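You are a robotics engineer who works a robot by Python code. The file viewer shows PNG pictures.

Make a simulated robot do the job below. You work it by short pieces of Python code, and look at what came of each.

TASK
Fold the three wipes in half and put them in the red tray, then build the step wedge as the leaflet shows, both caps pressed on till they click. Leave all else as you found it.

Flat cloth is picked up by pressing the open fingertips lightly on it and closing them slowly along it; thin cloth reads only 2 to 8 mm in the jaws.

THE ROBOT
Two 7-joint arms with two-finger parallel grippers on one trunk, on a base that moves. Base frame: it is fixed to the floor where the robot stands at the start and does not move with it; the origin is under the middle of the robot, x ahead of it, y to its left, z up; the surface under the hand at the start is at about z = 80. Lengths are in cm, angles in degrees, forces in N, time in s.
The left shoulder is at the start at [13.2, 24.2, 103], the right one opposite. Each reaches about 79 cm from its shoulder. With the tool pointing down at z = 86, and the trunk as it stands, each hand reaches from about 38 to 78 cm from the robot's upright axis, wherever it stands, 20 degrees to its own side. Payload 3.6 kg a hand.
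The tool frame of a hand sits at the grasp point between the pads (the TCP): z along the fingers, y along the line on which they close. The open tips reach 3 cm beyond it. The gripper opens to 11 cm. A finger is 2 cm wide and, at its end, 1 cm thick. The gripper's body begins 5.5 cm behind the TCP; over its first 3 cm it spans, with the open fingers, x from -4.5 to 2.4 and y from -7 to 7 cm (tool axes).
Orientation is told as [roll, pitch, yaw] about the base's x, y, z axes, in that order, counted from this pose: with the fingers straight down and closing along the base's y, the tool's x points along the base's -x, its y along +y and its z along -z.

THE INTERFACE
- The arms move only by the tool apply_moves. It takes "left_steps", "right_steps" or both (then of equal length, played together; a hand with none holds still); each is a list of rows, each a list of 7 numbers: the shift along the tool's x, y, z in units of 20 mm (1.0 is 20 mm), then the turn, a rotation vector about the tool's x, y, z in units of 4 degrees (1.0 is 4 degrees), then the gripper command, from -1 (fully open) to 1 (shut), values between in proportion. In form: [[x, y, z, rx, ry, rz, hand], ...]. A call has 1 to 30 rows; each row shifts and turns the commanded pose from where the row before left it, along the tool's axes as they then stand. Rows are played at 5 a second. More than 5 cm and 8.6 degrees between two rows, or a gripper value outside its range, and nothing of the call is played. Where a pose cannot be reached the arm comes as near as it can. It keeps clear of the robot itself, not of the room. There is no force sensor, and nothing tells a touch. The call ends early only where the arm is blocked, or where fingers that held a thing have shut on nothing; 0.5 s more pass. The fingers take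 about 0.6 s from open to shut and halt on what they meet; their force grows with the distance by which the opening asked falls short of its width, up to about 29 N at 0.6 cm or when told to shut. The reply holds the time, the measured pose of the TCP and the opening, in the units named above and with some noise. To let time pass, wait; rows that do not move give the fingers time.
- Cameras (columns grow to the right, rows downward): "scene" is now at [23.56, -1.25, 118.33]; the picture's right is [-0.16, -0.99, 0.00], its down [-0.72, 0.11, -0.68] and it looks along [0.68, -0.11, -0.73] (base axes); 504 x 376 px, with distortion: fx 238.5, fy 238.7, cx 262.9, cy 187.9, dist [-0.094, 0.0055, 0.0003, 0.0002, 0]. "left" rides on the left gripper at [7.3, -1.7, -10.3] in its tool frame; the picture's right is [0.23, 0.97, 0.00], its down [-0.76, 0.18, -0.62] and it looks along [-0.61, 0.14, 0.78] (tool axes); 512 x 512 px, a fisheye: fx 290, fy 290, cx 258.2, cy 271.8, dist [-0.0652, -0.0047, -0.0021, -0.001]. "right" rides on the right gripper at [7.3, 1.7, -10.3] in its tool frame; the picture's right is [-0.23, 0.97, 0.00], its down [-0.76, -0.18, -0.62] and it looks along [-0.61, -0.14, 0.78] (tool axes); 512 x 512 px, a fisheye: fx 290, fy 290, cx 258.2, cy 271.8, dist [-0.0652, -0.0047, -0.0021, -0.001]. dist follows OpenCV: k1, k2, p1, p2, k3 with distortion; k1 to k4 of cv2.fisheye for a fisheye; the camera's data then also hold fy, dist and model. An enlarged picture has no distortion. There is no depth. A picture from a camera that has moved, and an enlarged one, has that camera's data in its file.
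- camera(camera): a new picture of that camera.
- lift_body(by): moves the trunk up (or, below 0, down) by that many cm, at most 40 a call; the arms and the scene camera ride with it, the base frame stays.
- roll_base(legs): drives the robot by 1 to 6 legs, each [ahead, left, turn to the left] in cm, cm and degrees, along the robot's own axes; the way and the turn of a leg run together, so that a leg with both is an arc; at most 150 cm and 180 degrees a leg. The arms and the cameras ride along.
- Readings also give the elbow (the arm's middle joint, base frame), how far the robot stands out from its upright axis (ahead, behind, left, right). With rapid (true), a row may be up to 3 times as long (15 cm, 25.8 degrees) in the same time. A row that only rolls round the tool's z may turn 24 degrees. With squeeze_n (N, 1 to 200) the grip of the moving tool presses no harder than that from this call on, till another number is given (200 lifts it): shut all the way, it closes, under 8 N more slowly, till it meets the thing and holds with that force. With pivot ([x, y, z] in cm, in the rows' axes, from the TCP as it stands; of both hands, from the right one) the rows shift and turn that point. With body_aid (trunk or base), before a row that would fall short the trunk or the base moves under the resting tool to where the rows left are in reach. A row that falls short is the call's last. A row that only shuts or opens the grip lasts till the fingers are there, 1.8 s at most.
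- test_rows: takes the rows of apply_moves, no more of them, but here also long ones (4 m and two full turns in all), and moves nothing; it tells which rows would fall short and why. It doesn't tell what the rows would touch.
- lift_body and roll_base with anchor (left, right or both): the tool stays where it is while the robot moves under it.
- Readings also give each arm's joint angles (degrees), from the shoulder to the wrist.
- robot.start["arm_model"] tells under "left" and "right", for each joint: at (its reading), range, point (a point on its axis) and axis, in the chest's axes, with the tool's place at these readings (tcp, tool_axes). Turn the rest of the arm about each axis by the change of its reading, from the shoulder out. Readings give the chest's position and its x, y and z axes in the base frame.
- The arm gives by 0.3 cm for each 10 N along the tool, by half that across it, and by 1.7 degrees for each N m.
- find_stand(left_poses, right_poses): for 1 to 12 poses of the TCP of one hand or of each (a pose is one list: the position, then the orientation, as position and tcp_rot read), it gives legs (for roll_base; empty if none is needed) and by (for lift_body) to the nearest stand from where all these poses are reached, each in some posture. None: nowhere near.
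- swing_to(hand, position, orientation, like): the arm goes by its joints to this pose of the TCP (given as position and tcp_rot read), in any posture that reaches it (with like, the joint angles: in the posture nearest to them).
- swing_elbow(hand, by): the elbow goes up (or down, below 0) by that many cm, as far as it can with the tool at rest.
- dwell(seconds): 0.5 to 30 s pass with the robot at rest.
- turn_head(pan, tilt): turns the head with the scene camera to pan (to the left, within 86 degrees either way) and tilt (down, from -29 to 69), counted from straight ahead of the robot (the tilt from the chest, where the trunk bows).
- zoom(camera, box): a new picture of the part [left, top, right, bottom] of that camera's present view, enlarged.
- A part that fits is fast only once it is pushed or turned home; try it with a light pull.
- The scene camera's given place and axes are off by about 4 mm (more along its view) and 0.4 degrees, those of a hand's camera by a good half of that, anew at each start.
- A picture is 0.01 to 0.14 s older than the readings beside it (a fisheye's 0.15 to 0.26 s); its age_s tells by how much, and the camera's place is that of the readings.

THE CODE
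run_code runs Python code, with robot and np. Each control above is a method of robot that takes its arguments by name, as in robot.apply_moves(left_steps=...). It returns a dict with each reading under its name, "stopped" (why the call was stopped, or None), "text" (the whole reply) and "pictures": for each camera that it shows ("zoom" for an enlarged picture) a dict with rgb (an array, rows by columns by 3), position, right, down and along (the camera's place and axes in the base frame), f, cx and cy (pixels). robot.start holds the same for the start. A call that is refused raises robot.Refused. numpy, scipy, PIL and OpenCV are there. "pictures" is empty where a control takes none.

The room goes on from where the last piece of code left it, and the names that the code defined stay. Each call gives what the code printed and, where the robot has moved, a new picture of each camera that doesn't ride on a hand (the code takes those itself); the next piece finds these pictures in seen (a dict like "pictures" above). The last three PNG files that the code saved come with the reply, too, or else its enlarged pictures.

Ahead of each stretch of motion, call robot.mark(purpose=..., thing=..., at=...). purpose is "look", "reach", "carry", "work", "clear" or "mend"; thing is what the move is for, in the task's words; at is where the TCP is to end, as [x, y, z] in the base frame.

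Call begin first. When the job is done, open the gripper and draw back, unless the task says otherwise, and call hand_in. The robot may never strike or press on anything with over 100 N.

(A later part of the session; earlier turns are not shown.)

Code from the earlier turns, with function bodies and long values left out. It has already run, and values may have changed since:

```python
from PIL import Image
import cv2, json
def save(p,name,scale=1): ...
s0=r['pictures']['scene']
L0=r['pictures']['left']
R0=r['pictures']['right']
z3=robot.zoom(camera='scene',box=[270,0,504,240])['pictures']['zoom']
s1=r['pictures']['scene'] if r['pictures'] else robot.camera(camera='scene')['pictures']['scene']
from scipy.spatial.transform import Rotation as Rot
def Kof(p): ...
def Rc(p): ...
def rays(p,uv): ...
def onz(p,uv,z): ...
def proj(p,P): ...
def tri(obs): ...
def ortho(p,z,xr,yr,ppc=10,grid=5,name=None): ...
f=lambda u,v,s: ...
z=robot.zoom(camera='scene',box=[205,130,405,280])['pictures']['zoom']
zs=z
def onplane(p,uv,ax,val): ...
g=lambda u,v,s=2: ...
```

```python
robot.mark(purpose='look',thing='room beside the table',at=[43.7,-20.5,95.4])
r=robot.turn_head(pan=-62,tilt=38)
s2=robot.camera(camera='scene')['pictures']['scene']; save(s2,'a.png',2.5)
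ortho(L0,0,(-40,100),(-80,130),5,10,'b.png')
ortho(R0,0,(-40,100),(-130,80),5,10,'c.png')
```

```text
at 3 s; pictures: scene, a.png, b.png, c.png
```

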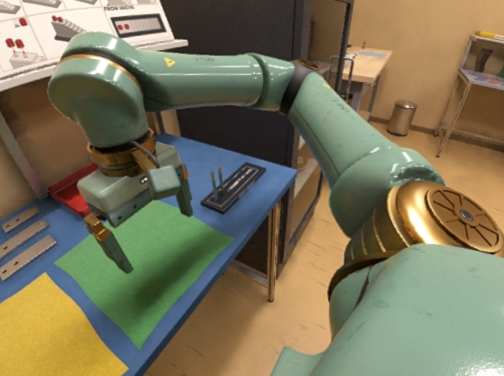

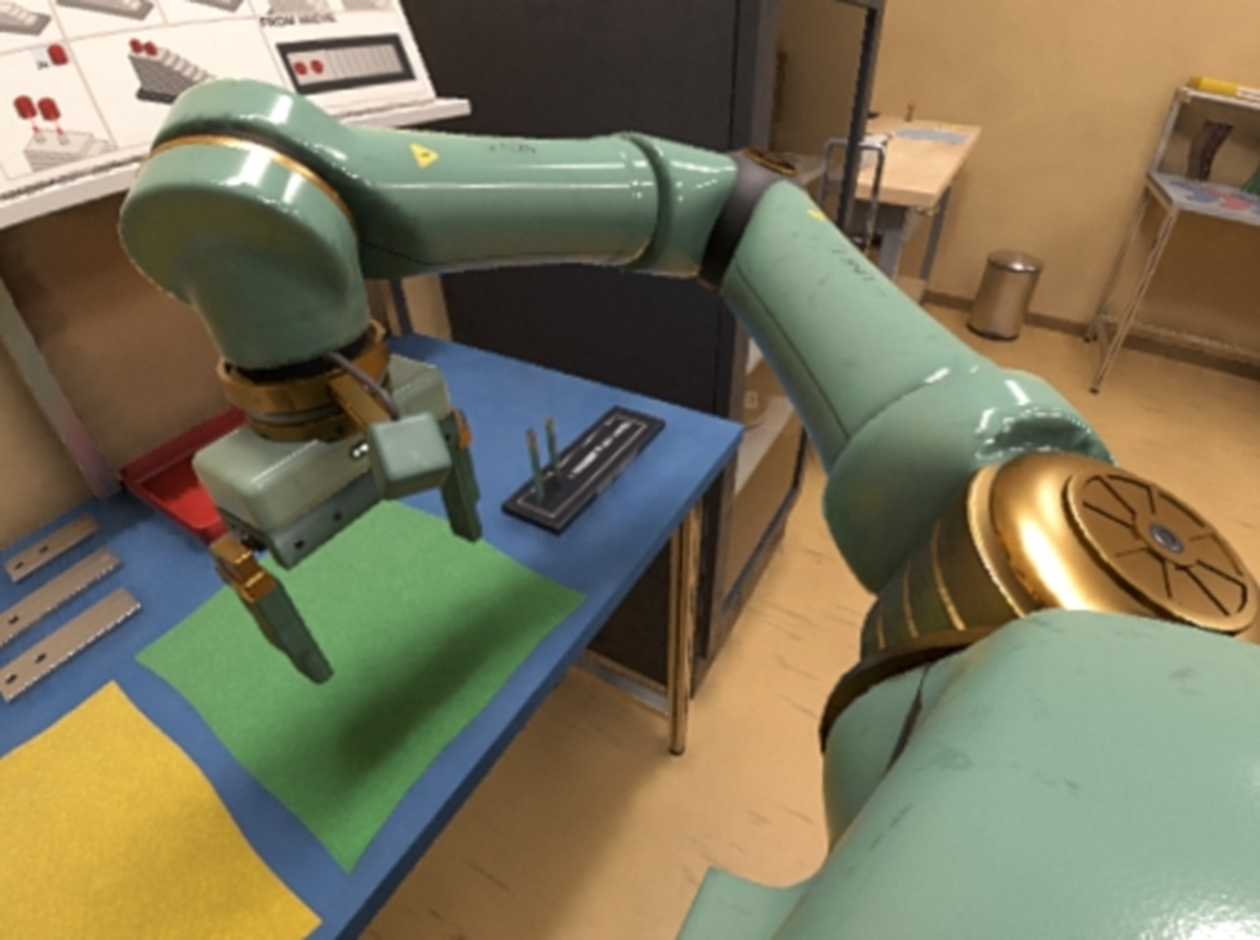

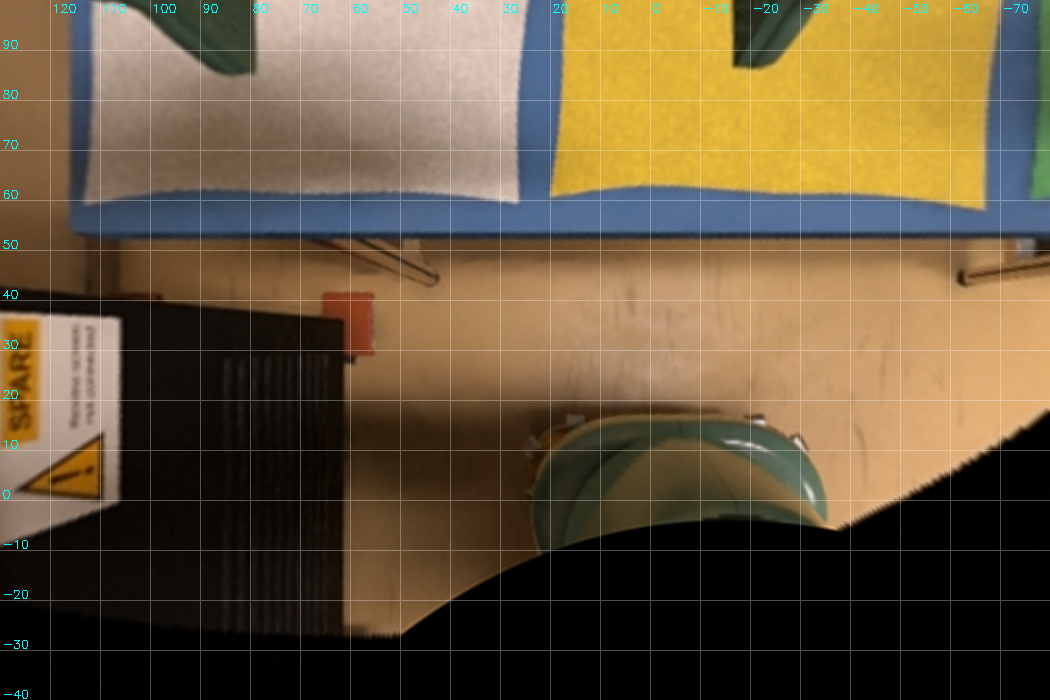

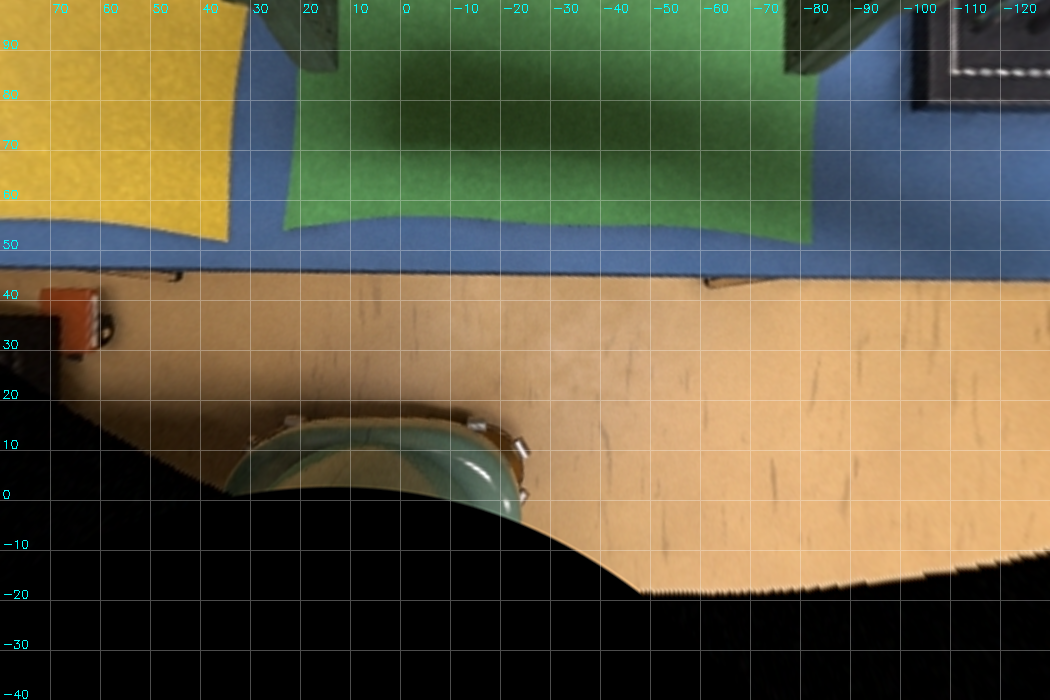

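```python
print(onz(s2,[f(697,697,2.5),f(800,490,2.5),f(678,752,2.5)],0))
print(onplane(s2,[f(740,100,2.5),f(735,330,2.5),f(884,145,2.5),f(828,145,2.5)],1,-68))
robot.mark(purpose='look',thing='room beside the table',at=[40.1,19.9,102.2])
r=robot.turn_head(pan=55,tilt=38)
s3=robot.camera(camera='scene')['pictures']['scene']; save(s3,'a.png',2.5)
```

```text
[[  45.64  -75.27    0.  ]
 [  47.3  -155.37    0.  ]
 [  43.69  -61.93    0.  ]]
[[ 42.87 -68.   113.96]
 [ 41.61 -68.    90.51]
 [ 28.95 -68.   111.29]
 [ 33.96 -68.   110.77]]
at 5 s; pictures: scene, a.png
```

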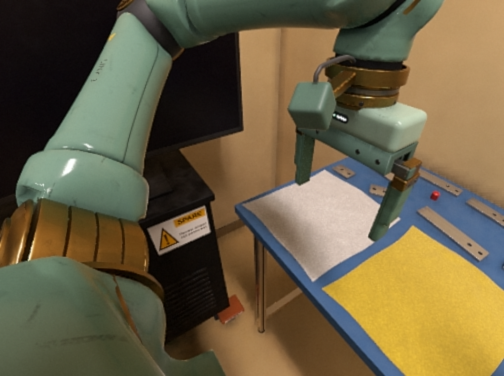

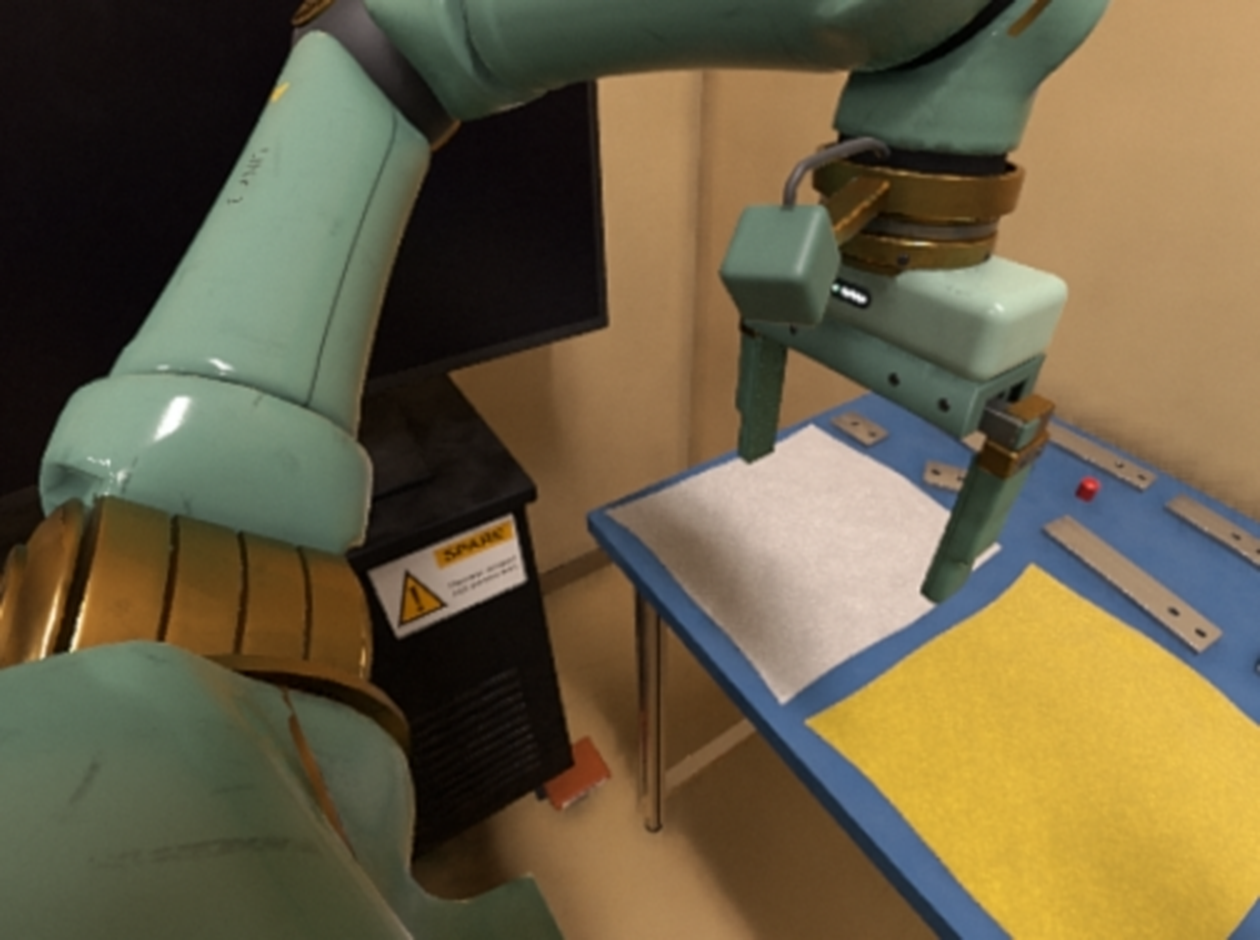

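```python
print('screen corner',tri([(s3,f(608,325,2.5)),(L0,f(975,648,2))]))
print('cart top corner',tri([(s3,f(536,492,2.5)),(L0,f(937,400,2))]))
print('cart bottom',tri([(s3,f(573,765,2.5)),(L0,f(727,248,2))]))
print('table corner',tri([(s3,f(588,513,2.5)),(L0,f(881,400,2))]))
print('white corner',tri([(s3,f(607,511,2.5)),(L0,f(867,413,2))]))
print('table corner R',tri([(s2,f(742,428,2.5)),(s1,f(1220,793,2.5))]),onz(s2,[f(742,428,2.5)],80.5))
print(onplane(s1,[f(930,155,2.5)],1,-75))
ortho(s3,80.5,(30,100),(-20,55),12,5,'a.png')
z=robot.zoom(camera='scene',box=[318,145,418,220])['pictures']['zoom']; save(z,'b.png',2)
print(robot.find_stand(left_poses=[[55,41,83.5,0,0,-90]],right_poses=[[55,24,83.5,0,0,90]]))
print(robot.find_stand(left_poses=[[55,-13,83.5,0,0,-90]],right_poses=[[55,-30,83.5,0,0,90]]))
```

```text
screen corner (array([49.31, 57.35, 93.54]), [0.215, 0.215])
cart top corner (array([36.53, 50.8 , 81.58]), [0.311, 0.311])
cart bottom (array([35.68, 54.68, 18.62]), [0.214, 0.214])
table corner (array([38.36, 43.54, 83.43]), [0.128, 0.128])
white corner (array([39.42, 42.02, 84.33]), [0.036, 0.036])
table corner R (array([ 38.32, -64.18,  80.34]), [0.057, 0.057]) [[ 38.22 -63.84  80.5 ]]
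[[ 95.8  -75.   140.86]]
{'stopped': None, 'text': 'legs: [[7.5, 15.0, 0.0]]\nby: 0.0', 'legs': [[7.5, 15.0, 0.0]], 'by': 0.0, 'pictures': {}}
{'stopped': None, 'text': 'legs: [[7.5, -7.5, 0.0]]\nby: 0.0', 'legs': [[7.5, -7.5, 0.0]], 'by': 0.0, 'pictures': {}}
at 5 s; pictures: scene, a.png, b.png
```

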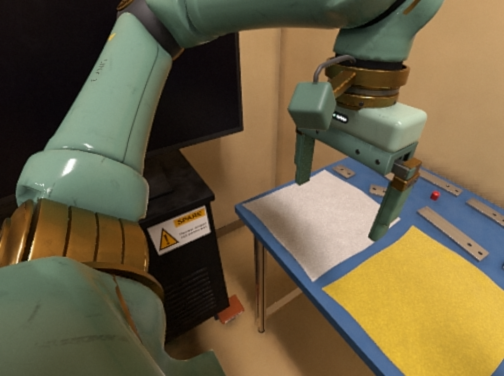

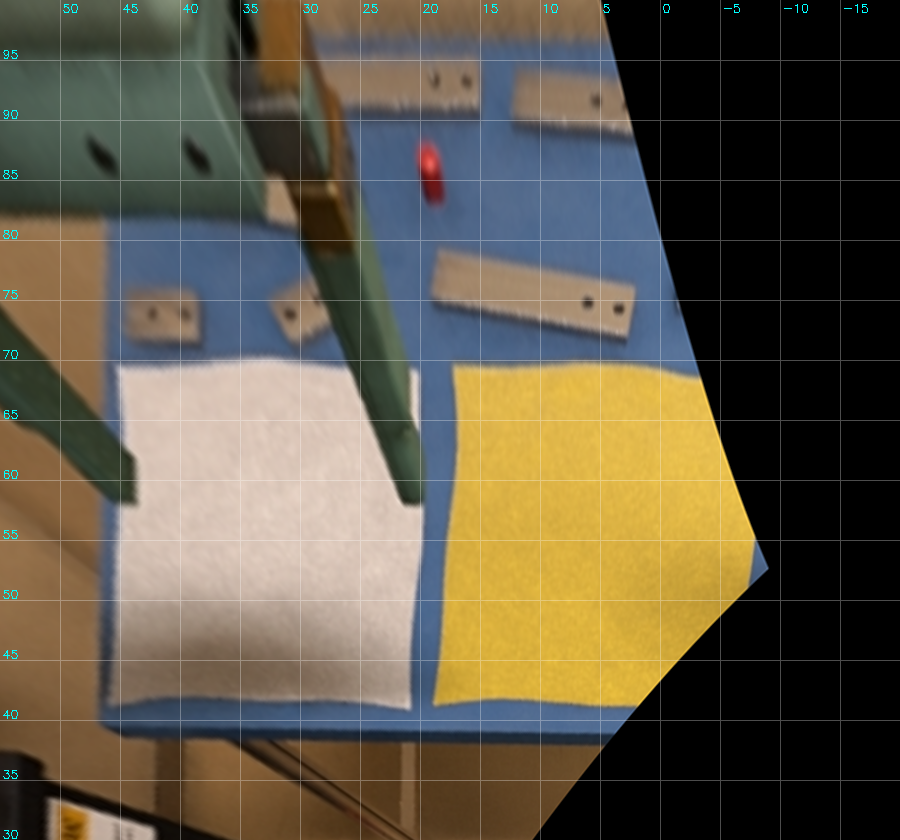

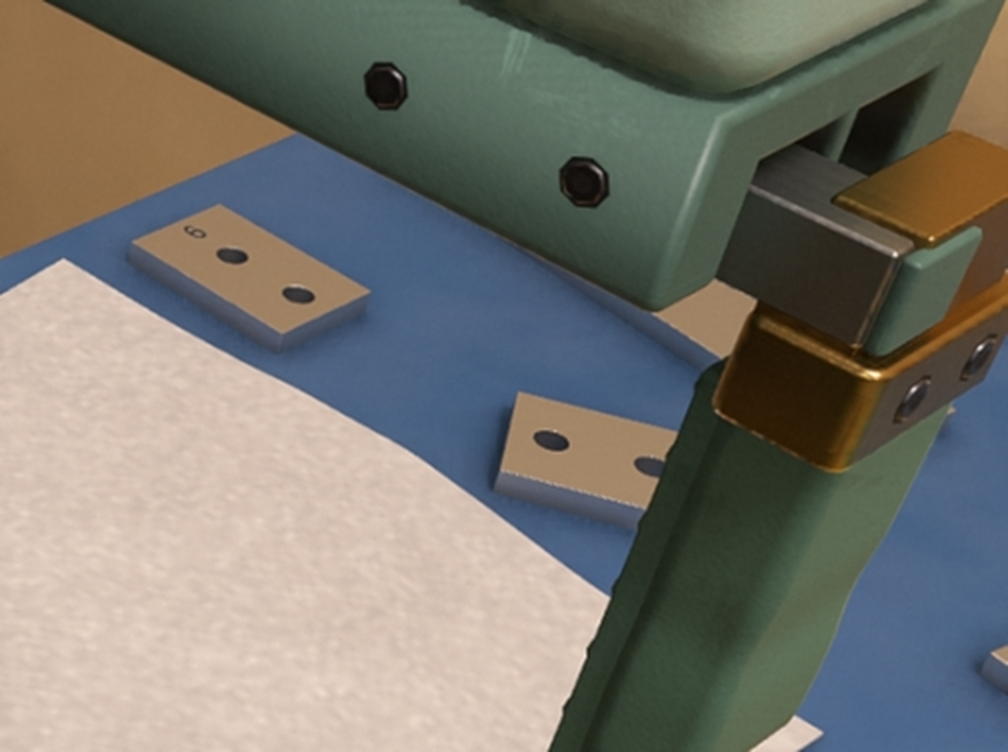

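```python
AM=robot.start['arm_model']
R0m=np.diag([-1.,1,-1])
def RofRPY(rpy): return Rot.from_euler('xyz',rpy,degrees=True).as_matrix()@R0m
def RPYofR(R): return Rot.from_matrix(R@R0m.T).as_euler('xyz',degrees=True)
def rodr(a,t):
    K=np.array([[0,-a[2],a[1]],[a[2],0,-a[0]],[-a[1],a[0],0]]); return np.eye(3)+np.sin(t)*K+(1-np.cos(t))*K@K
MOD={}
for h in('left','right'):
    m=AM[h]; ax=np.array(m['axis']); ax/=np.linalg.norm(ax,axis=1)[:,None]
    T=np.array(m['tool_axes']).T; u,s,vt=np.linalg.svd(T)
    MOD[h]=dict(at=np.array(m['at']),rng=np.array(m['range']),pt=np.array(m['point']),ax=ax,tcp=np.array(m['tcp']),T=u@vt)
def chest_of(r):
    C=np.array(r['chest axes']).T; u,s,vt=np.linalg.svd(C); return np.array(r['chest position']),u@vt
C0=chest_of(robot.start)
def chest_at(x,y,hd,dz=0):
    Rz=rodr([0,0,1],np.radians(hd)); return np.array([x,y,dz])+Rz@(C0[0]-[.12,0,0]),Rz@C0[1]
def fk(h,q,ch):
    m=MOD[h]; R=ch[1].copy(); t=ch[0].copy(); P=[];A=[]
    for i in range(7):
        P.append(R@m['pt'][i]+t);A.append(R@m['ax'][i])
        Ri=rodr(m['ax'][i],np.radians(q[i]-m['at'][i])); t=t+R@(m['pt'][i]-Ri@m['pt'][i]); R=R@Ri
    return R@m['tcp']+t,R@m['T'],np.array(P),np.array(A)
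def jac(h,q,ch):
    p,R,P,A=fk(h,q,ch); return p,R,P,np.r_[np.cross(A,p-P).T,20*A.T]
def ik(h,p,R,ch,q0,it=60,lim=True):
    q=np.array(q0,float); rg=MOD[h]['rng']
    for k in range(it):
        pp,RR,P,J=jac(h,q,ch); e=np.r_[p-pp,20*Rot.from_matrix(R@RR.T).as_rotvec()]
        if np.linalg.norm(e)<.01: break
        free=np.ones(7,bool)
        for _ in range(3):
            Jf=J*free; dq=np.degrees(Jf.T@np.linalg.solve(Jf@Jf.T+.5*np.eye(6),e))
            bad=((q>=rg[:,1]-1e-6)&(dq>0))|((q<=rg[:,0]+1e-6)&(dq<0))
            if not lim or not bad.any(): break
            free&=~bad
        dq*=min(1,15/max(1e-9,np.abs(dq).max())); q=q+dq
        if lim:q=np.clip(q,rg[:,0],rg[:,1])
    return q,np.linalg.norm(e)
def margin(h,q): rg=MOD[h]['rng']; return np.minimum(q-rg[:,0],rg[:,1]-q).min()
def sols(h,p,R,ch,n=60,seed=0):
    rs=np.random.RandomState(seed); rg=MOD[h]['rng']; out=[]
    for i in range(n):
        q,e=ik(h,np.array(p,float),R,ch,rs.uniform(rg[:,0],rg[:,1]))
        if e<.05: out.append(q)
    return out
st=robot.start
print(fk('left',st['left_joint angles'],C0)[0],RPYofR(fk('left',st['left_joint angles'],C0)[1]),fk('right',st['right_joint angles'],C0)[0],RPYofR(fk('right',st['right_joint angles'],C0)[1]))
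ch=chest_at(8,-15,0)
for h,p,yaw in(('left',[55,-13.5,83.5],-90),('right',[55,-30.5,83.5],90)):
    S=sols(h,p,RofRPY([0,0,yaw]),ch,50)
    for q in sorted(S,key=lambda q:(np.sign(q[5]),fk(h,q,ch)[2][3][2])): print(h,q.round(0),fk(h,q,ch)[2][3].round(0),round(margin(h,q)))
```

```text
[ 40.    19.83 102.27] [0.   0.25 0.3 ] [ 43.64 -20.47  95.44] [ 0.4  -0.21 -0.36]
left [  86.   12.  -66.  106.  133. -148.   56.] [50. 13. 92.] 16
left [  89.   13.  -70.  106.  130. -141.   52.] [51. 14. 94.] 23
left [  90.   14.  -71.  106.  129. -138.   50.] [51. 14. 94.] 26
left [  89.   13.  -70.  106. -160.  141.  122.] [51. 14. 94.] 4
left [  92.   14.  -74.  106. -151.  134.  128.] [51. 14. 95.] 13
left [ 127.   13. -111.  106.  -99.   82.  153.] [ 51.  13. 112.] 19
left [ 157.  -12. -146.  106.  -34.   42.  132.] [ 43.   1. 124.] 1
right [  79.   36.  -57.  120.  139. -152.   48.] [ 45. -55.  91.] 12
right [  84.   38.  -62.  120.  134. -141.   40.] [ 45. -56.  93.] 23
right [-54. 140.  69. 120. 123. -89.  13.] [ 46. -57. 110.] 7
right [-40. 147.  51. 120. 125. -71.   4.] [ 45. -54. 116.] 0
right [-40. 147.  51. 120. 125. -71.   4.] [ 45. -54. 116.] 0
right [-40. 147.  51. 120. 125. -71.   4.] [ 45. -54. 116.] 0
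right [-40. 147.  51. 120. 125. -71.   4.] [ 45. -54. 116.] 0
right [-40. 147.  51. 120. 125. -71.   4.] [ 45. -54. 116.] 0
right [  82.   37.  -61.  120. -159.  144.  108.] [ 45. -56.  93.] 5
right [  99.   42.  -80.  120. -135.  120.  127.] [ 46. -58.  99.] 24
right [ -66.  138.   82.  120. -120.  102.  136.] [ 46. -58. 105.] 0
right [ 131.   38. -118.  120. -104.   83.  143.] [ 46. -56. 112.] 24
right [ -46.  143.   59.  120. -102.   80.  143.] [ 46. -56. 113.] 4
right [-40. 147.  51. 120. -95.  72. 144.] [ 45. -54. 116.] 0
right [-40. 147.  51. 120. -95.  72. 144.] [ 45. -54. 116.] 0
right [-40. 147.  51. 120. -95.  72. 144.] [ 45. -54. 116.] 0
right [ 154.   19. -147.  120.  -72.   50.  141.] [ 44. -48. 123.] 0
at 5 s; pictures: none, as the robot has not moved
```

```python
from scipy.interpolate import PchipInterpolator
from scipy.spatial.transform import Slerp
S={'r':r}; CMD={}; GR={'left':-1.,'right':-1.}
def meas(h,r=None):
    r=r or S['r']; return np.array(r[h+'_position'],float),RofRPY(r[h+'_tcp_rot'])
def sync(hs=('left','right')):
    for h in hs: CMD[h]=meas(h)
sync()
def gw(w): return float(np.clip(1-2*w/11,-1,1))
def tool(yaw,tilt=0,az=0):
    # fingers down with the given yaw, then leaned so that they point toward azimuth az
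    a=np.radians(az); return rodr([-np.sin(a),np.cos(a),0],-np.radians(tilt))@RofRPY([0,0,yaw])
def ang(A,B): return np.degrees(np.linalg.norm(Rot.from_matrix(A.T@B).as_rotvec()))
def plan(W,v=3.5,w=7.5,ease=True,nmin=1):
    # W: {hand:[(p,R,width or None),...]}, same count for both hands -> sampled poses
    hs=list(W); K={h:[(CMD[h][0],CMD[h][1],GR[h])] for h in hs}
    for h in hs:
        for p,R,g in W[h]:
            K[h].append((np.array(p,float) if p is not None else K[h][-1][0],R if R is not None else K[h][-1][1],K[h][-1][2] if g is None else gw(g)))
    n=len(K[hs[0]]); t=[0]
    for i in range(1,n): t.append(t[-1]+max(1e-3,max(max(np.linalg.norm(K[h][i][0]-K[h][i-1][0])/v,ang(K[h][i][1],K[h][i-1][1])/w) for h in hs)))
    t=np.array(t); N=max(nmin,int(np.ceil(t[-1]+(1 if ease and t[-1]>1.5 else 0))))
    while True:
        if ease and N>=4:
            sp=np.ones(N); sp[0]=sp[-1]=.45; 
            if N>=8: sp[1]=sp[-2]=.8
            s=np.cumsum(sp)/sp.sum()*t[-1]
        else: s=np.arange(1,N+1)/N*t[-1]
        s=np.minimum(s,t[-1]); out={}; ok=True
        for h in hs:
            P=PchipInterpolator(t,np.array([k[0] for k in K[h]]))(s)
            Rs=Slerp(t,Rot.from_matrix([k[1] for k in K[h]]))(s).as_matrix()
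            G=np.interp(s,t,[k[2] for k in K[h]]); out[h]=list(zip(P,Rs,G))
            pp,RR=CMD[h]
            for p,R,g in out[h]:
                if np.linalg.norm(p-pp)>min(4.9,v*1.35) or ang(R,RR)>8.4: ok=False
                pp,RR=p,R
        if ok: return out
        N+=1
def torows(seq,p0,R0_):
    rows=[]
    for p,R,g in seq:
        rows.append([float(x) for x in list(R0_.T@(p-p0)/2)+list(np.degrees(Rot.from_matrix(R0_.T@R).as_rotvec())/4)+[np.clip(g,-1,1)]]); p0,R0_=p,R
    return rows
def show(r=None,hs=('left','right')):
    r=r or S['r']
    for h in hs: print(h,r[h+'_position'],r[h+'_tcp_rot'],'w',r[h+'_gripper_width'],'err',(meas(h,r)[0]-CMD[h][0]).round(2),'q',r[h+'_joint angles'],'elb',r[h+'_elbow'])
    print('t',r['time'],'base',r['robot x, y, heading'],'chest',r['chest position'],'stopped',r['stopped'])
def test(pl):
    r=robot.test_rows(**{h+'_steps':torows(pl[h],*CMD[h])[:30] for h in pl}); print(len(pl[list(pl)[0]]),'rows:',r['text']); return r
def run(pl,quiet=False,**kw):
    n=len(pl[list(pl)[0]]); i=0
    while i<n:
        j=min(n,i+30)
        r=robot.apply_moves(**{h+'_steps':torows(pl[h][i:j],*CMD[h]) for h in pl},**kw); S['r']=r
        for h in pl: CMD[h]=(pl[h][j-1][0],pl[h][j-1][1]); GR[h]=pl[h][j-1][2]
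        if r['stopped']: print(r['text']); sync(list(pl)); raise RuntimeError('stopped')
        i=j
    if not quiet: show(r,list(pl))
    return r
def cam(c): return robot.camera(camera=c)['pictures'][c]
def zoom(c,box): return robot.zoom(camera=c,box=[float(b) for b in box])['pictures']['zoom']
def boxd(P,lo,hi): return np.linalg.norm(np.maximum(0,np.maximum(np.array(lo)-P,P-np.array(hi))),axis=-1)
OBS={'screen':([-60,57,90],[52,66,170]),'cart':([-30,51,0],[38,110,84]),'cab':([44,-160,0],[100,-74,145]),'shelf':([74.5,-60,111],[97,-17,114]),'leg':([94,-21,80],[97,-18,112]),'wall':([96.5,-200,0],[120,200,250]),'table':([38,-64,70],[97,46.5,80.5]),'posts':([49,-46,80],[51,-41,91.5]),'leaflet':([80,-58,113],[97,-19,140])}
def spheres(h,q,ch):
    p,R,P,A=fk(h,q,ch); C=[];rad=[]
    for s in np.linspace(0,1,7): C+=[P[1]+(P[3]-P[1])*s,P[3]+(P[5]-P[3])*s]; rad+=[6.5-s,5.]
    C+=[P[5],p-R[:,2]*14,p+R@[7.6,0,-11]]; rad+=[6.5,4.7,4]
    for x in(-3,1):
        for y in(-5.5,5.5):
            for z in(-7,-9.5): C.append(p+R@[x,y,z]); rad.append(1.7)
    return np.array(C),np.array(rad)
def clear(h,q,ch):
    C,rad=spheres(h,q,ch); return {k:round(float((boxd(C,*b)-rad).min()),1) for k,b in OBS.items()}
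def sim(pl,ch=None,q0=None,pr=True):
    ch=ch or chest_of(S['r']); res={}
    for h in pl:
        q=np.array(q0[h] if q0 else S['r'][h+'_joint angles'],float); cl={};mm=999;me=0
        for p,R,g in pl[h]:
            q,e=ik(h,p,R,ch,q); me=max(me,e); mm=min(mm,margin(h,q))
            for k,v in clear(h,q,ch).items(): cl[k]=min(cl.get(k,99),v)
        res[h]=q
        if pr: print(' sim',h,'q',q.round(0),'elb',fk(h,q,ch)[2][3].round(0),'minmargin',round(mm),'err',round(me,2),{k:v for k,v in cl.items() if v<6})
    return res
pl=plan({'left':[([48,9.5,99],tool(-90),4)],'right':[([48,-9.5,99],tool(-90),4)]})
test(pl); qq=sim(pl)
```

```text
14 rows: every row is in reach
 sim left q [ 122.   29.  -79.  106.  154. -130.   38.] elb [ 41.  37. 111.] minmargin 1 err 0.01 {'screen': 5.3}
 sim right q [ 117.   27.  -72.  106. -129.  139.  -61.] elb [ 42. -36. 108.] minmargin 19 err 0.01 {}
at 5 s; pictures: scene
```

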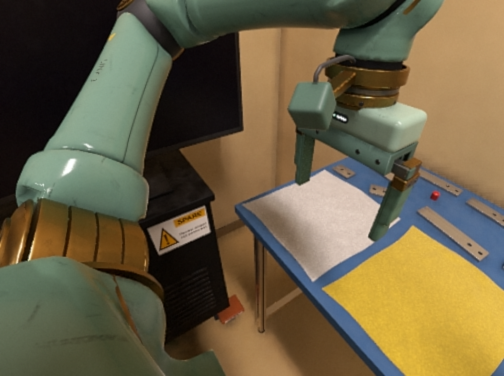

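```python
def tipp(x,y,z,tilt,yaw=-90,az=0):
    R=tool(yaw,tilt,az); return np.array([x,y,z])-3*R[:,2],R
def simseq(h,q,poses,ch):
    for lab,(p,R) in poses:
        p0,R0_,_,_=fk(h,q,ch); n=8; me=0
        for s in np.arange(1,n+1)/n:
            q,e=ik(h,p0+(p-p0)*s,Slerp([0,1],Rot.from_matrix([R0_,R]))(s).as_matrix(),ch,q); me=max(me,e)
        print(h,lab,q.round(0),'elb',fk(h,q,ch)[2][3].round(0),'m',round(margin(h,q)),'e',round(me,2),{k:v for k,v in clear(h,q,ch).items() if v<6})
    return q
for h,y1,y2 in(('left',-12.5,-26.6),('right',-31.5,-45.6)):
    q=qq[h]
    q=simseq(h,q,[('pick',tipp(55,y1,80.5,0)),('lift',tipp(56,y1,97,15)),('tilt',tipp(60,y1-6,96,45))],chest_at(7,-22,0))
    q=simseq(h,q,[('rim',tipp(73,y2,95,45)),('mid',tipp(81,y2,91.5,48)),('mid2',tipp(86,y2,87,43)),('end',tipp(90.5,y2,82,25))],chest_at(18,-26,-4))
```

```text
left pick [  98.   30.  -79.  113.  126. -123.   34.] elb [48. 15. 98.] m 31 e 0.0 {}
left lift [ 122.   30.  -76.  116.  142. -129.   42.] elb [ 47.  15. 111.] m 22 e 0.0 {}
left tilt [ 119.   19.  -82.  125.  108. -131.   57.] elb [ 50.  10. 109.] m 19 e 0.0 {}
left rim [ 118.   17.  -84.  120.  106. -132.   58.] elb [ 63.   2. 108.] m 24 e 0.0 {'shelf': 5.2}
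left mid [ 104.   18.  -80.  108.   83. -123.   38.] elb [ 64.   2. 101.] m 36 e 0.0 {'shelf': 4.4}
left mid2 [  99.   16.  -79.   94.   75. -110.   22.] elb [64.  1. 99.] m 39 e 0.0 {'shelf': 2.1}
left end [  98.    7.  -74.   64.   86. -102.   -1.] elb [64. -4. 98.] m 30 e 0.0 {'shelf': 2.6, 'leg': 3.7, 'wall': 3.5, 'leaflet': 4.6}
right pick [  96.   30.  -77.  113. -141.  125.  -52.] elb [ 48. -59.  98.] m 23 e 0.0 {'posts': 3.6}
right lift [ 118.   29.  -71.  116. -138.  136.  -54.] elb [ 48. -59. 109.] m 26 e 0.0 {}
right tilt [ 115.   44.  -76.  137. -162.  124.  -46.] elb [ 44. -66. 106.] m 2 e 0.0 {'cab': 2.5}
right rim [ 110.   46.  -75.  132. -161.  114.  -50.] elb [ 51. -73. 104.] m 3 e 0.01 {'cab': -4.7, 'shelf': 5.2}
right mid [ 105.   43.  -80.  118. -164.   99.  -49.] elb [ 53. -72. 102.] m 0 e 0.0 {'cab': -3.2, 'shelf': 4.4}
right mid2 [ 101.   37.  -80.  103. -160.   91.  -53.] elb [ 55. -69. 100.] m 4 e 0.0 {'cab': -0.8, 'shelf': 2.2}
right end [ 101.   24.  -80.   71. -142.   91.  -73.] elb [ 58. -63. 100.] m 22 e 0.0 {'cab': 5.5, 'shelf': 2.6, 'wall': 3.5, 'leaflet': 4.6}
at 5 s; pictures: none, as the robot has not moved
```

```python
def shoulder(h,ch): return ch[0]+ch[1]@MOD[h]['pt'][1]
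def wrist(p,R): return p-19.0*R[:,2]
def elbows(s,w):
    d=np.linalg.norm(w-s); u=(w-s)/d
    if d>60.2: return None
    a=(31.34**2-28.95**2+d*d)/(2*d); rr=np.sqrt(max(0,31.34**2-a*a)); e1=np.cross(u,[0,0,1.]); e1/=np.linalg.norm(e1); e2=np.cross(e1,u)
    return s+a*u,rr,e1,e2
path=[(74,95,45),(81,91.5,48),(86,87,43),(90.5,82,27)]
for bx in(14,16,18,20):
  for by in(-14,-18,-22):
    for hd in(-5,-12,-20):
        ch=chest_at(bx,by,hd); dl=np.linalg.norm(wrist(*tipp(90.5,-26.6,82,27))-shoulder('left',ch)); dr=np.linalg.norm(wrist(*tipp(90.5,-45.6,82,27))-shoulder('right',ch))
        if max(dl,dr)>58.5: continue
        c=[]
        for x,z,t in path:
            o,rr,e1,e2=elbows(shoulder('right',ch),wrist(*tipp(x,-45.6,z,t))); c.append(boxd(o+rr*e1,*OBS['cab'])-5.5)
        print(bx,by,hd,round(dl,1),round(dr,1),np.round(c,1))
```

```text
14 -22 -5 58.3 55.7 [-2.5 -0.4  2.8 10.6]
16 -14 -12 57.5 57.0 [ 2.7  3.6  7.  15.7]
16 -18 -12 55.3 56.8 [-0.5  1.4  4.8 13.4]
16 -22 -5 56.6 53.7 [-3.1 -1.2  1.7  8.4]
16 -22 -12 53.3 56.9 [-2.5 -0.3  3.  11.6]
18 -14 -12 55.9 55.0 [ 1.7  2.7  5.8 13.2]
18 -18 -5 57.0 51.7 [-1.9 -0.1  2.5  8.5]
18 -18 -12 53.6 54.8 [-1.4  0.6  3.6 10.9]
18 -22 -5 54.8 51.7 [-3.7 -1.9  0.6  6.6]
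18 -22 -12 51.5 54.9 [-3.2 -1.2  1.8  9.1]
20 -14 -5 57.7 50.1 [0.7 1.5 3.8 9.3]
20 -14 -12 54.3 53.1 [ 0.8  1.9  4.7 11.2]
20 -14 -20 50.5 56.7 [ 1.9  3.   6.3 14.8]
20 -18 -5 55.3 49.7 [-2.4 -0.8  1.6  7. ]
20 -18 -12 52.0 52.8 [-2.1 -0.3  2.5  9. ]
20 -18 -20 48.2 56.5 [-1.2  0.9  4.2 12.6]
20 -22 -5 53.1 49.7 [-4.2 -2.6 -0.3  5.1]
20 -22 -12 49.8 52.9 [-3.7 -2.   0.7  7.1]
20 -22 -20 46.1 56.7 [-2.9 -0.7  2.5 10.9]
at 5 s; pictures: none, as the robot has not moved
```

```python
def basepose(r=None): return np.array((r or S['r'])['robot x, y, heading'],float)
def xf(frm,to):
    # rigid map that carries things riding on the base from stand frm to stand to
    Rz=rodr([0,0,1],np.radians(to[2]-frm[2])); t=np.array([to[0],to[1],0])-Rz@np.array([frm[0],frm[1],0]); return Rz,t
def before(stand,p,R):
    Rz,t=xf(stand,basepose()); return Rz@np.array(p,float)+t,Rz@R
def legto(stand,b=None):
    b=basepose() if b is None else b
    d=rodr([0,0,1],-np.radians(b[2]))[:2,:2]@(np.array(stand[:2])-b[:2]); th=np.radians(stand[2]-b[2])
    if abs(th)>1e-4:
        V=np.array([[np.sin(th),-(1-np.cos(th))],[1-np.cos(th),np.sin(th)]])/th; d=np.linalg.solve(V,d)
    return [float(d[0]),float(d[1]),float(stand[2]-b[2])]
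def drive(stand,**kw):
    r=robot.roll_base(legs=[legto(stand)],**kw); S['r']=r; sync(); show()
    if r['stopped']: print(r['text'])
    return r
def head(pan,tilt): S['r']=robot.turn_head(pan=pan,tilt=tilt)
G=(8,-13,-12)
robot.mark(purpose='reach',thing='green wipe',at=[55,-31.3,96])
head(-5,45)
pl=plan({'left':[before(G,[55,-12.7,96],tool(-91.5))+(3.5,)],'right':[before(G,[54.5,-31.2,96],tool(-91.5))+(3.5,)]})
sim(pl); run(pl)
drive(G)
L1=cam('left');R1=cam('right');s4=cam('scene')
save(L1,'a.png',2);save(R1,'b.png',2)
```

```text
sim left q [ 121.   32.  -82.  114.  149. -122.   47.] elb [ 40.  38. 110.] minmargin 1 err 0.01 {'screen': 5.3}
 sim right q [ 114.   25.  -75.  104. -130.  134.  -69.] elb [ 42. -35. 107.] minmargin 19 err 0.01 {}
left [45.87, 10.29, 96.02] [0.1, 0.1, -79.1] w 3.5 err [-0.14  0.    0.02] q [121.9, 31.9, -82.4, 114.5, 148.9, -122.1, 47.6] elb [40.3, 38.2, 110.01]
right [49.36, -7.98, 96.06] [-0.2, -0.1, -79.1] w 3.5 err [-0.04 -0.07  0.06] q [114.1, 24.9, -74.7, 104.3, -130.0, 134.5, -69.3] elb [42.4, -34.81, 106.79]
t 10.4 base [0.12, 0.14, 0.1] chest [11.33, -0.01, 103.6] stopped None
left [54.77, -12.83, 96.07] [0.1, 0.1, -91.2] w 3.5 err [0. 0. 0.] q [121.9, 31.9, -82.4, 114.4, 149.0, -122.2, 47.6] elb [55.2, 15.6, 110.0]
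right [54.31, -31.39, 96.08] [-0.2, -0.1, -91.2] w 3.5 err [0. 0. 0.] q [114.1, 24.9, -74.7, 104.3, -130.0, 134.5, -69.3] elb [41.89, -56.19, 106.78]
t 12.6 base [8.01, -13.02, -11.9] chest [18.85, -15.6, 103.63] stopped None
at 13 s; pictures: scene, a.png, b.png
```

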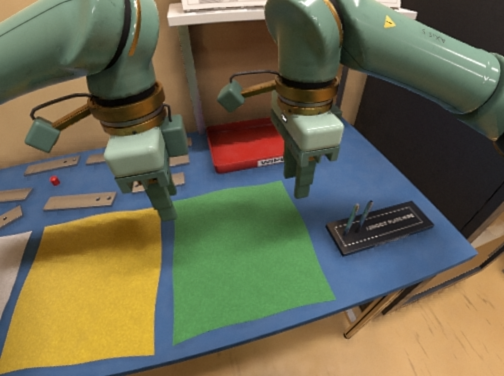

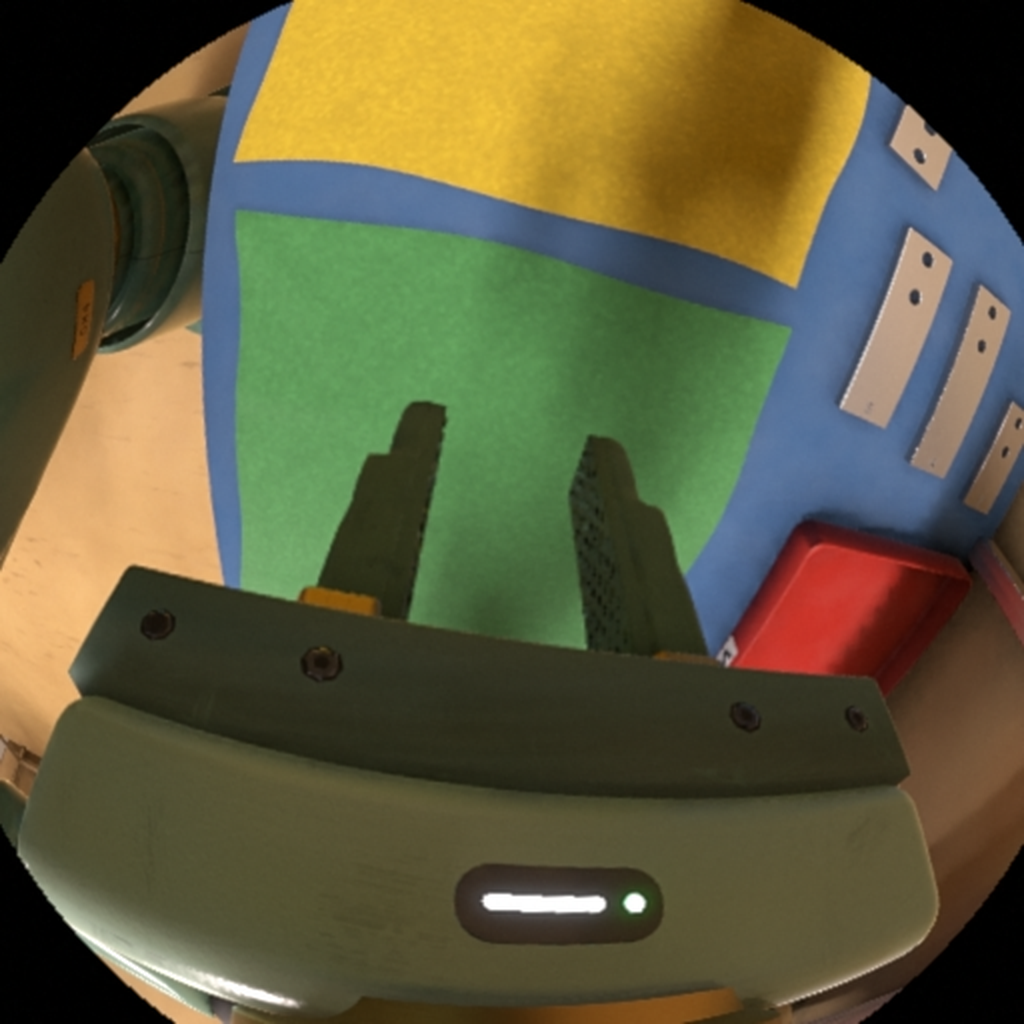

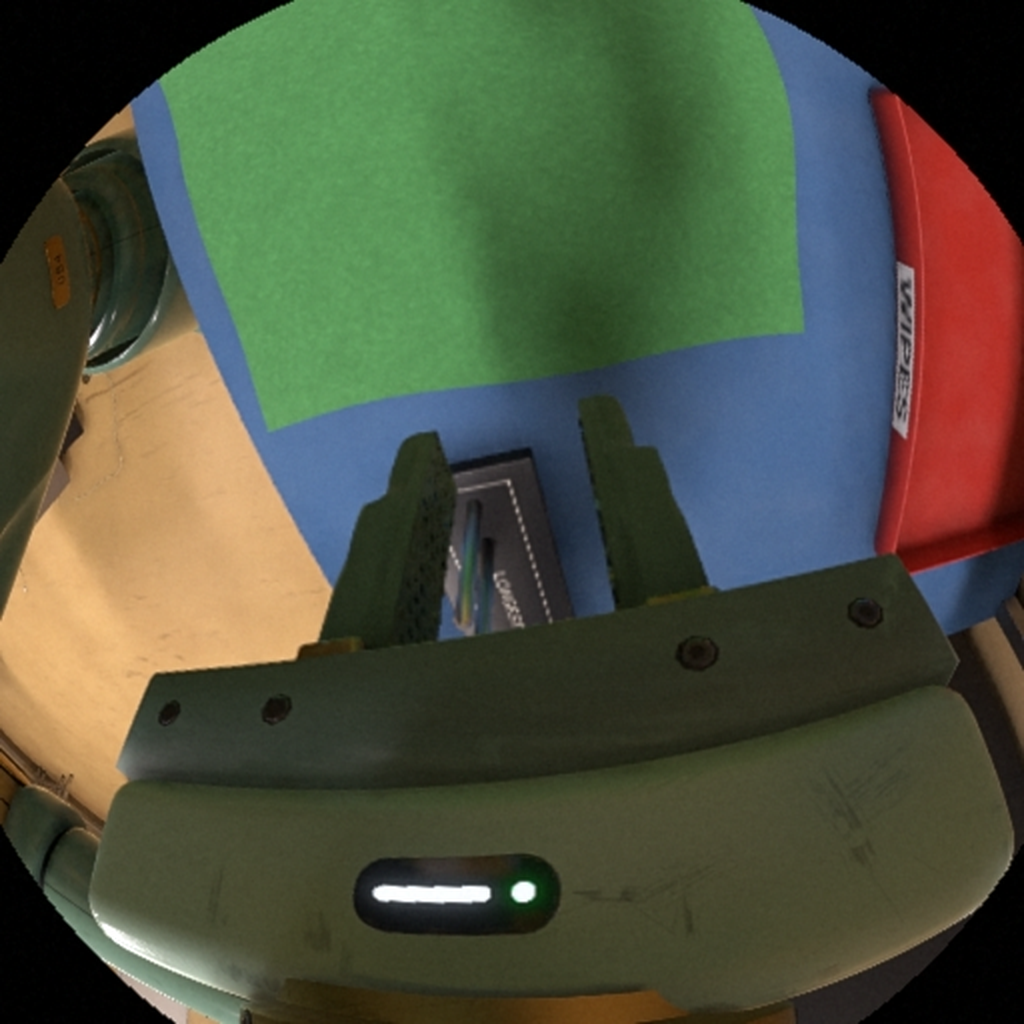

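```python
ortho(L1,80.6,(35,100),(-50,10),14,5,'a.png')
ortho(R1,80.6,(35,100),(-60,0),14,5,'b.png')
z5=zoom('scene',[150,0,430,200]); save(z5,'c.png',2.5)
print('near-left',tri([(L1,g(236,210)),(L0,g(103,266)),(R0,g(753,224))]))
print('near-right',tri([(R1,g(270,431)),(R0,g(232,337))]))
print('yellow near-right',tri([(L1,g(234,162)),(L0,g(129,256)),(R0,g(801,212))]))
print(onz(L1,[g(236,210),g(791,327)],80.6),onz(R1,[g(270,431),g(804,333)],80.6))
print('trunk label',tri([(L1,g(84,320)),(R1,g(58,272))]))
for p,uv in((L1,[g(113,230),g(105,310),g(60,425),g(5,560)]),(R1,[g(90,260),g(84,365),g(55,455),g(10,550)])): print(onplane(p,uv,1,-15))
```

```text
near-left (array([40.62, -8.72, 80.63]), [0.077, 0.083, 0.051])
near-right (array([ 40.09, -33.53,  80.56]), [0.192, 0.192])
yellow near-right (array([40.05, -6.1 , 80.63]), [0.027, 0.026, 0.002])
[[40.52 -8.71 80.6 ]
 [68.03 -9.32 80.6 ]] [[ 40.23 -33.32  80.6 ]
 [ 68.35 -34.44  80.6 ]]
trunk label (array([ 24.86, -16.54,  75.23]), [0.056, 0.056])
[[ -0.71 -15.    40.2 ]
 [ 29.36 -15.    77.75]
 [ 37.73 -15.    91.57]
 [ 40.91 -15.    98.64]]
[[ 16.62 -15.    62.09]
 [717.17 -15.   739.16]
 [124.43 -15.   157.66]
 [103.18 -15.   130.77]]
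at 13 s; pictures: a.png, b.png, c.png
```

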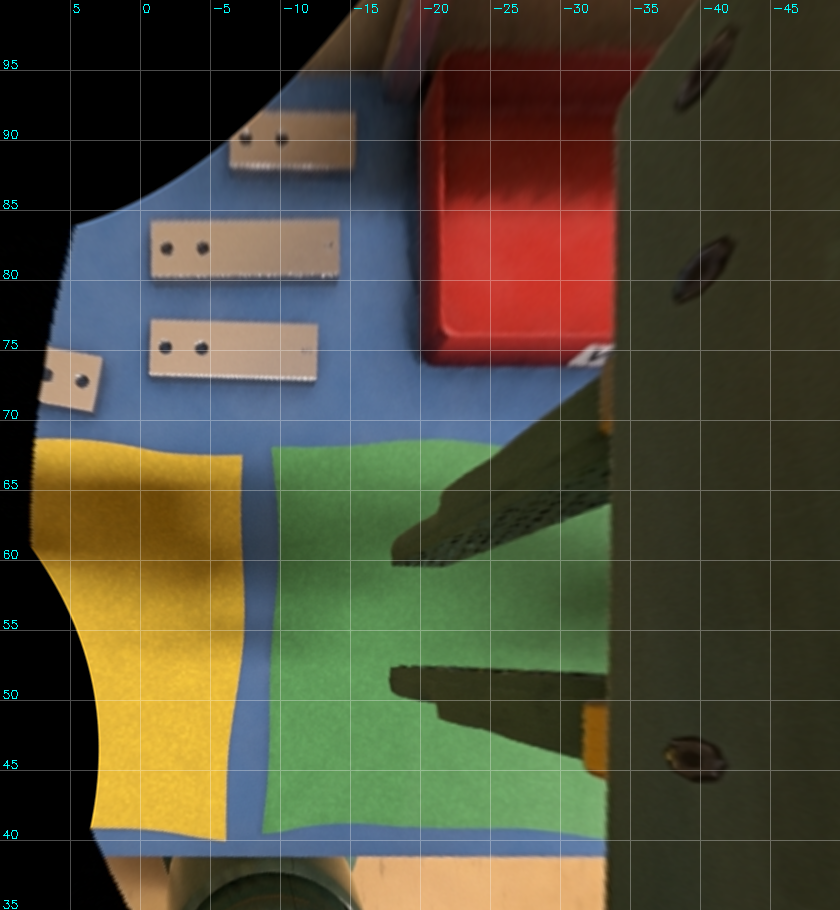

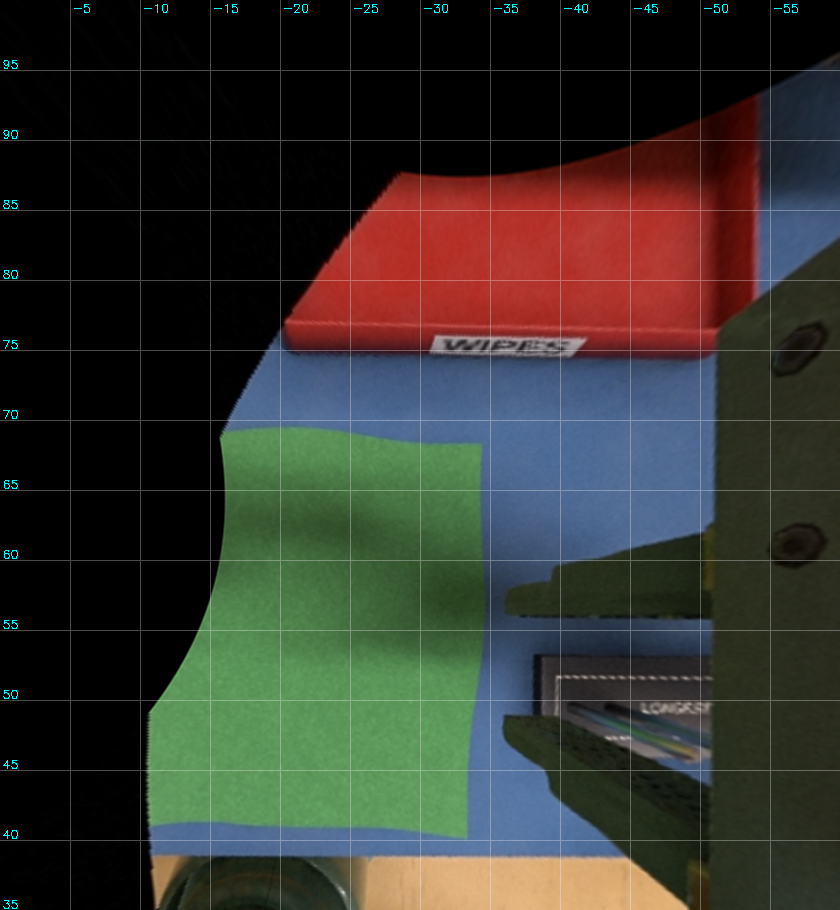

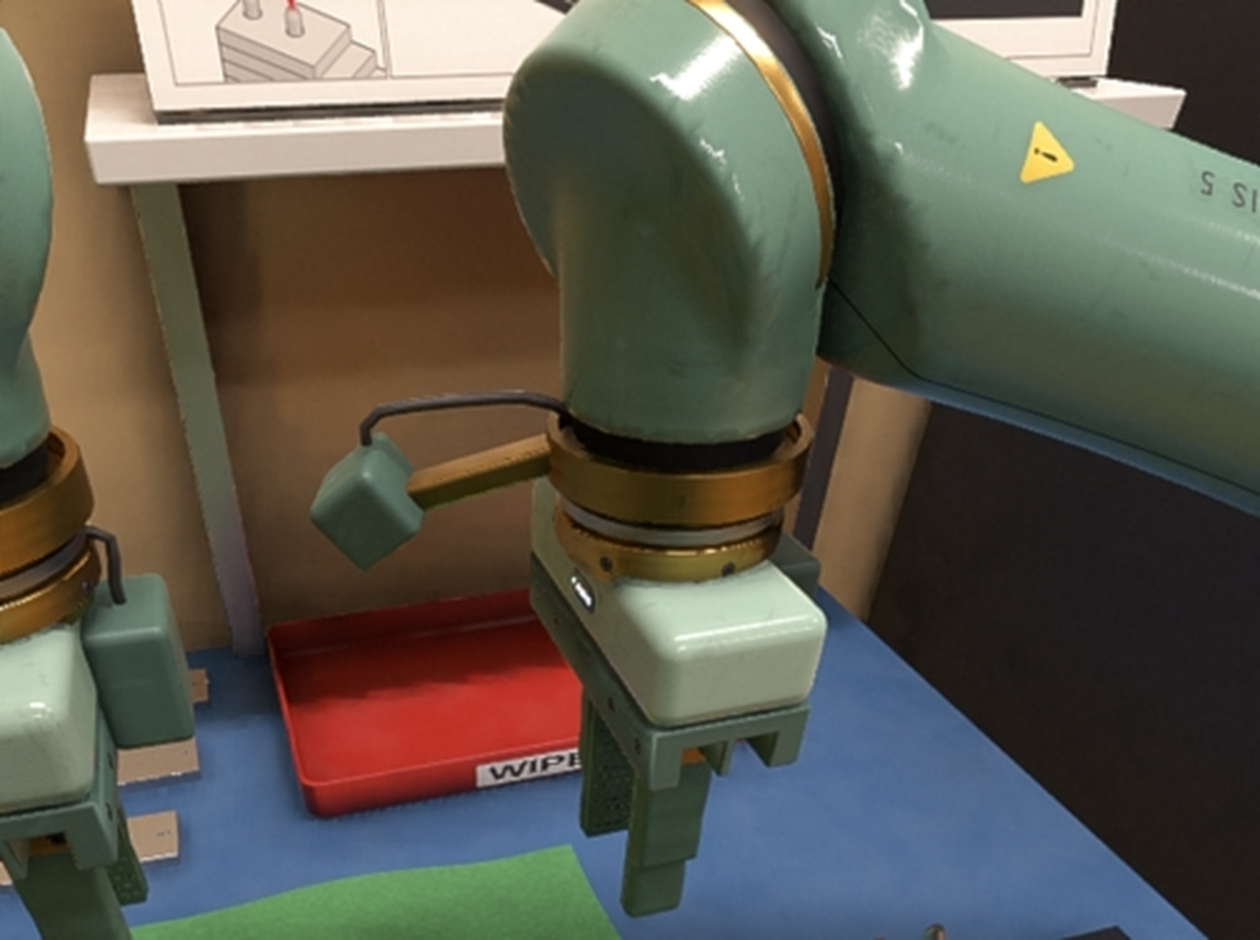

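```python
h25=lambda u,v:g(u,v,2.5)
print('shelf FL top',tri([(zs,g(157,137)),(z3,g(170,51,1.5)),(z5,h25(85,142))]))
print('shelf FL bot',tri([(zs,g(157,162)),(z3,g(168,73,1.5)),(z5,h25(97,184))]))
print('shelf BL top',tri([(zs,g(72,76)),(z5,h25(92,74))]))
print('shelf FR top',tri([(zs,g(924,85)),(z5,h25(1186,90))]))
print('tray FL rim',tri([(zs,g(235,673)),(z5,h25(305,783)),(L1,g(811,530))]))
print('tray BL rim',tri([(zs,g(157,515)),(z5,h25(268,627)),(L1,g(968,574))]))
for zt in (82.7,83.2): print(onz(R1,[g(894,552),g(1020,540),g(890,95)],zt),onz(L1,[g(811,530),g(968,574),g(890,690)],zt))
# wrist housing size
w=wrist(*meas('right')); o=z5['position']
for uv in [h25(503,110),h25(540,28),h25(600,-5)]:
    d=rays(z5,uv)[0]; print('dist of silhouette to wrist centre',np.linalg.norm(np.cross(w-o,d)))
w0=wrist(*meas('right',robot.start))
for uv in [g(457,330),g(560,160),g(620,118),g(690,103),g(780,130),g(860,195)]:
    d=rays(zs,uv)[0]; v=(zs['position']+d*((w0-zs['position'])@d))-w0; print(v,np.linalg.norm(v))
print(proj(z5,w)*2.5,proj(zs,w0)*2)
```

```text
shelf FL top (array([ 75.5 , -17.46, 113.16]), [0.125, 0.176, 0.052])
shelf FL bot (array([ 75.87, -17.54, 111.79]), [0.037, 0.051, 0.044])
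shelf BL top (array([ 96.62, -17.93, 113.23]), [0.018, 0.018])
shelf FR top (array([ 72.56, -62.82, 113.52]), [0.042, 0.042])
tray FL rim (array([ 74.82, -20.59,  82.69]), [0.412, 0.793, 1.2])
tray BL rim (array([ 94.65, -21.34,  81.83]), [0.704, 0.554, 1.162])
[[ 74.82 -48.97  82.7 ]
 [ 89.82 -51.66  82.7 ]
 [ 74.91 -20.76  82.7 ]] [[ 73.47 -19.49  82.7 ]
 [ 91.27 -19.77  82.7 ]
 [ 92.74 -33.27  82.7 ]]
[[ 74.42 -48.44  83.2 ]
 [ 89.11 -51.08  83.2 ]
 [ 74.51 -20.83  83.2 ]] [[ 73.05 -19.2   83.2 ]
 [ 90.46 -19.47  83.2 ]
 [ 91.91 -32.69  83.2 ]]
dist of silhouette to wrist centre 4.83565057445151
dist of silhouette to wrist centre 4.496724488200694
dist of silhouette to wrist centre 3.7703021246794117
[ 2.24  4.22 -0.67] 4.828774594836285
[2.09 1.84 3.16] 4.213867631600102
[1.46 0.78 4.15] 4.467321275613716
[ 0.58 -0.35  4.54] 4.594742352446953
[-0.75 -1.68  4.08] 4.479136185321233
[-2.16 -2.68  2.88] 4.487961950824516
[[719.53 148.63]] [[672.24 309.21]]
at 13 s; pictures: none, as the robot has not moved
```

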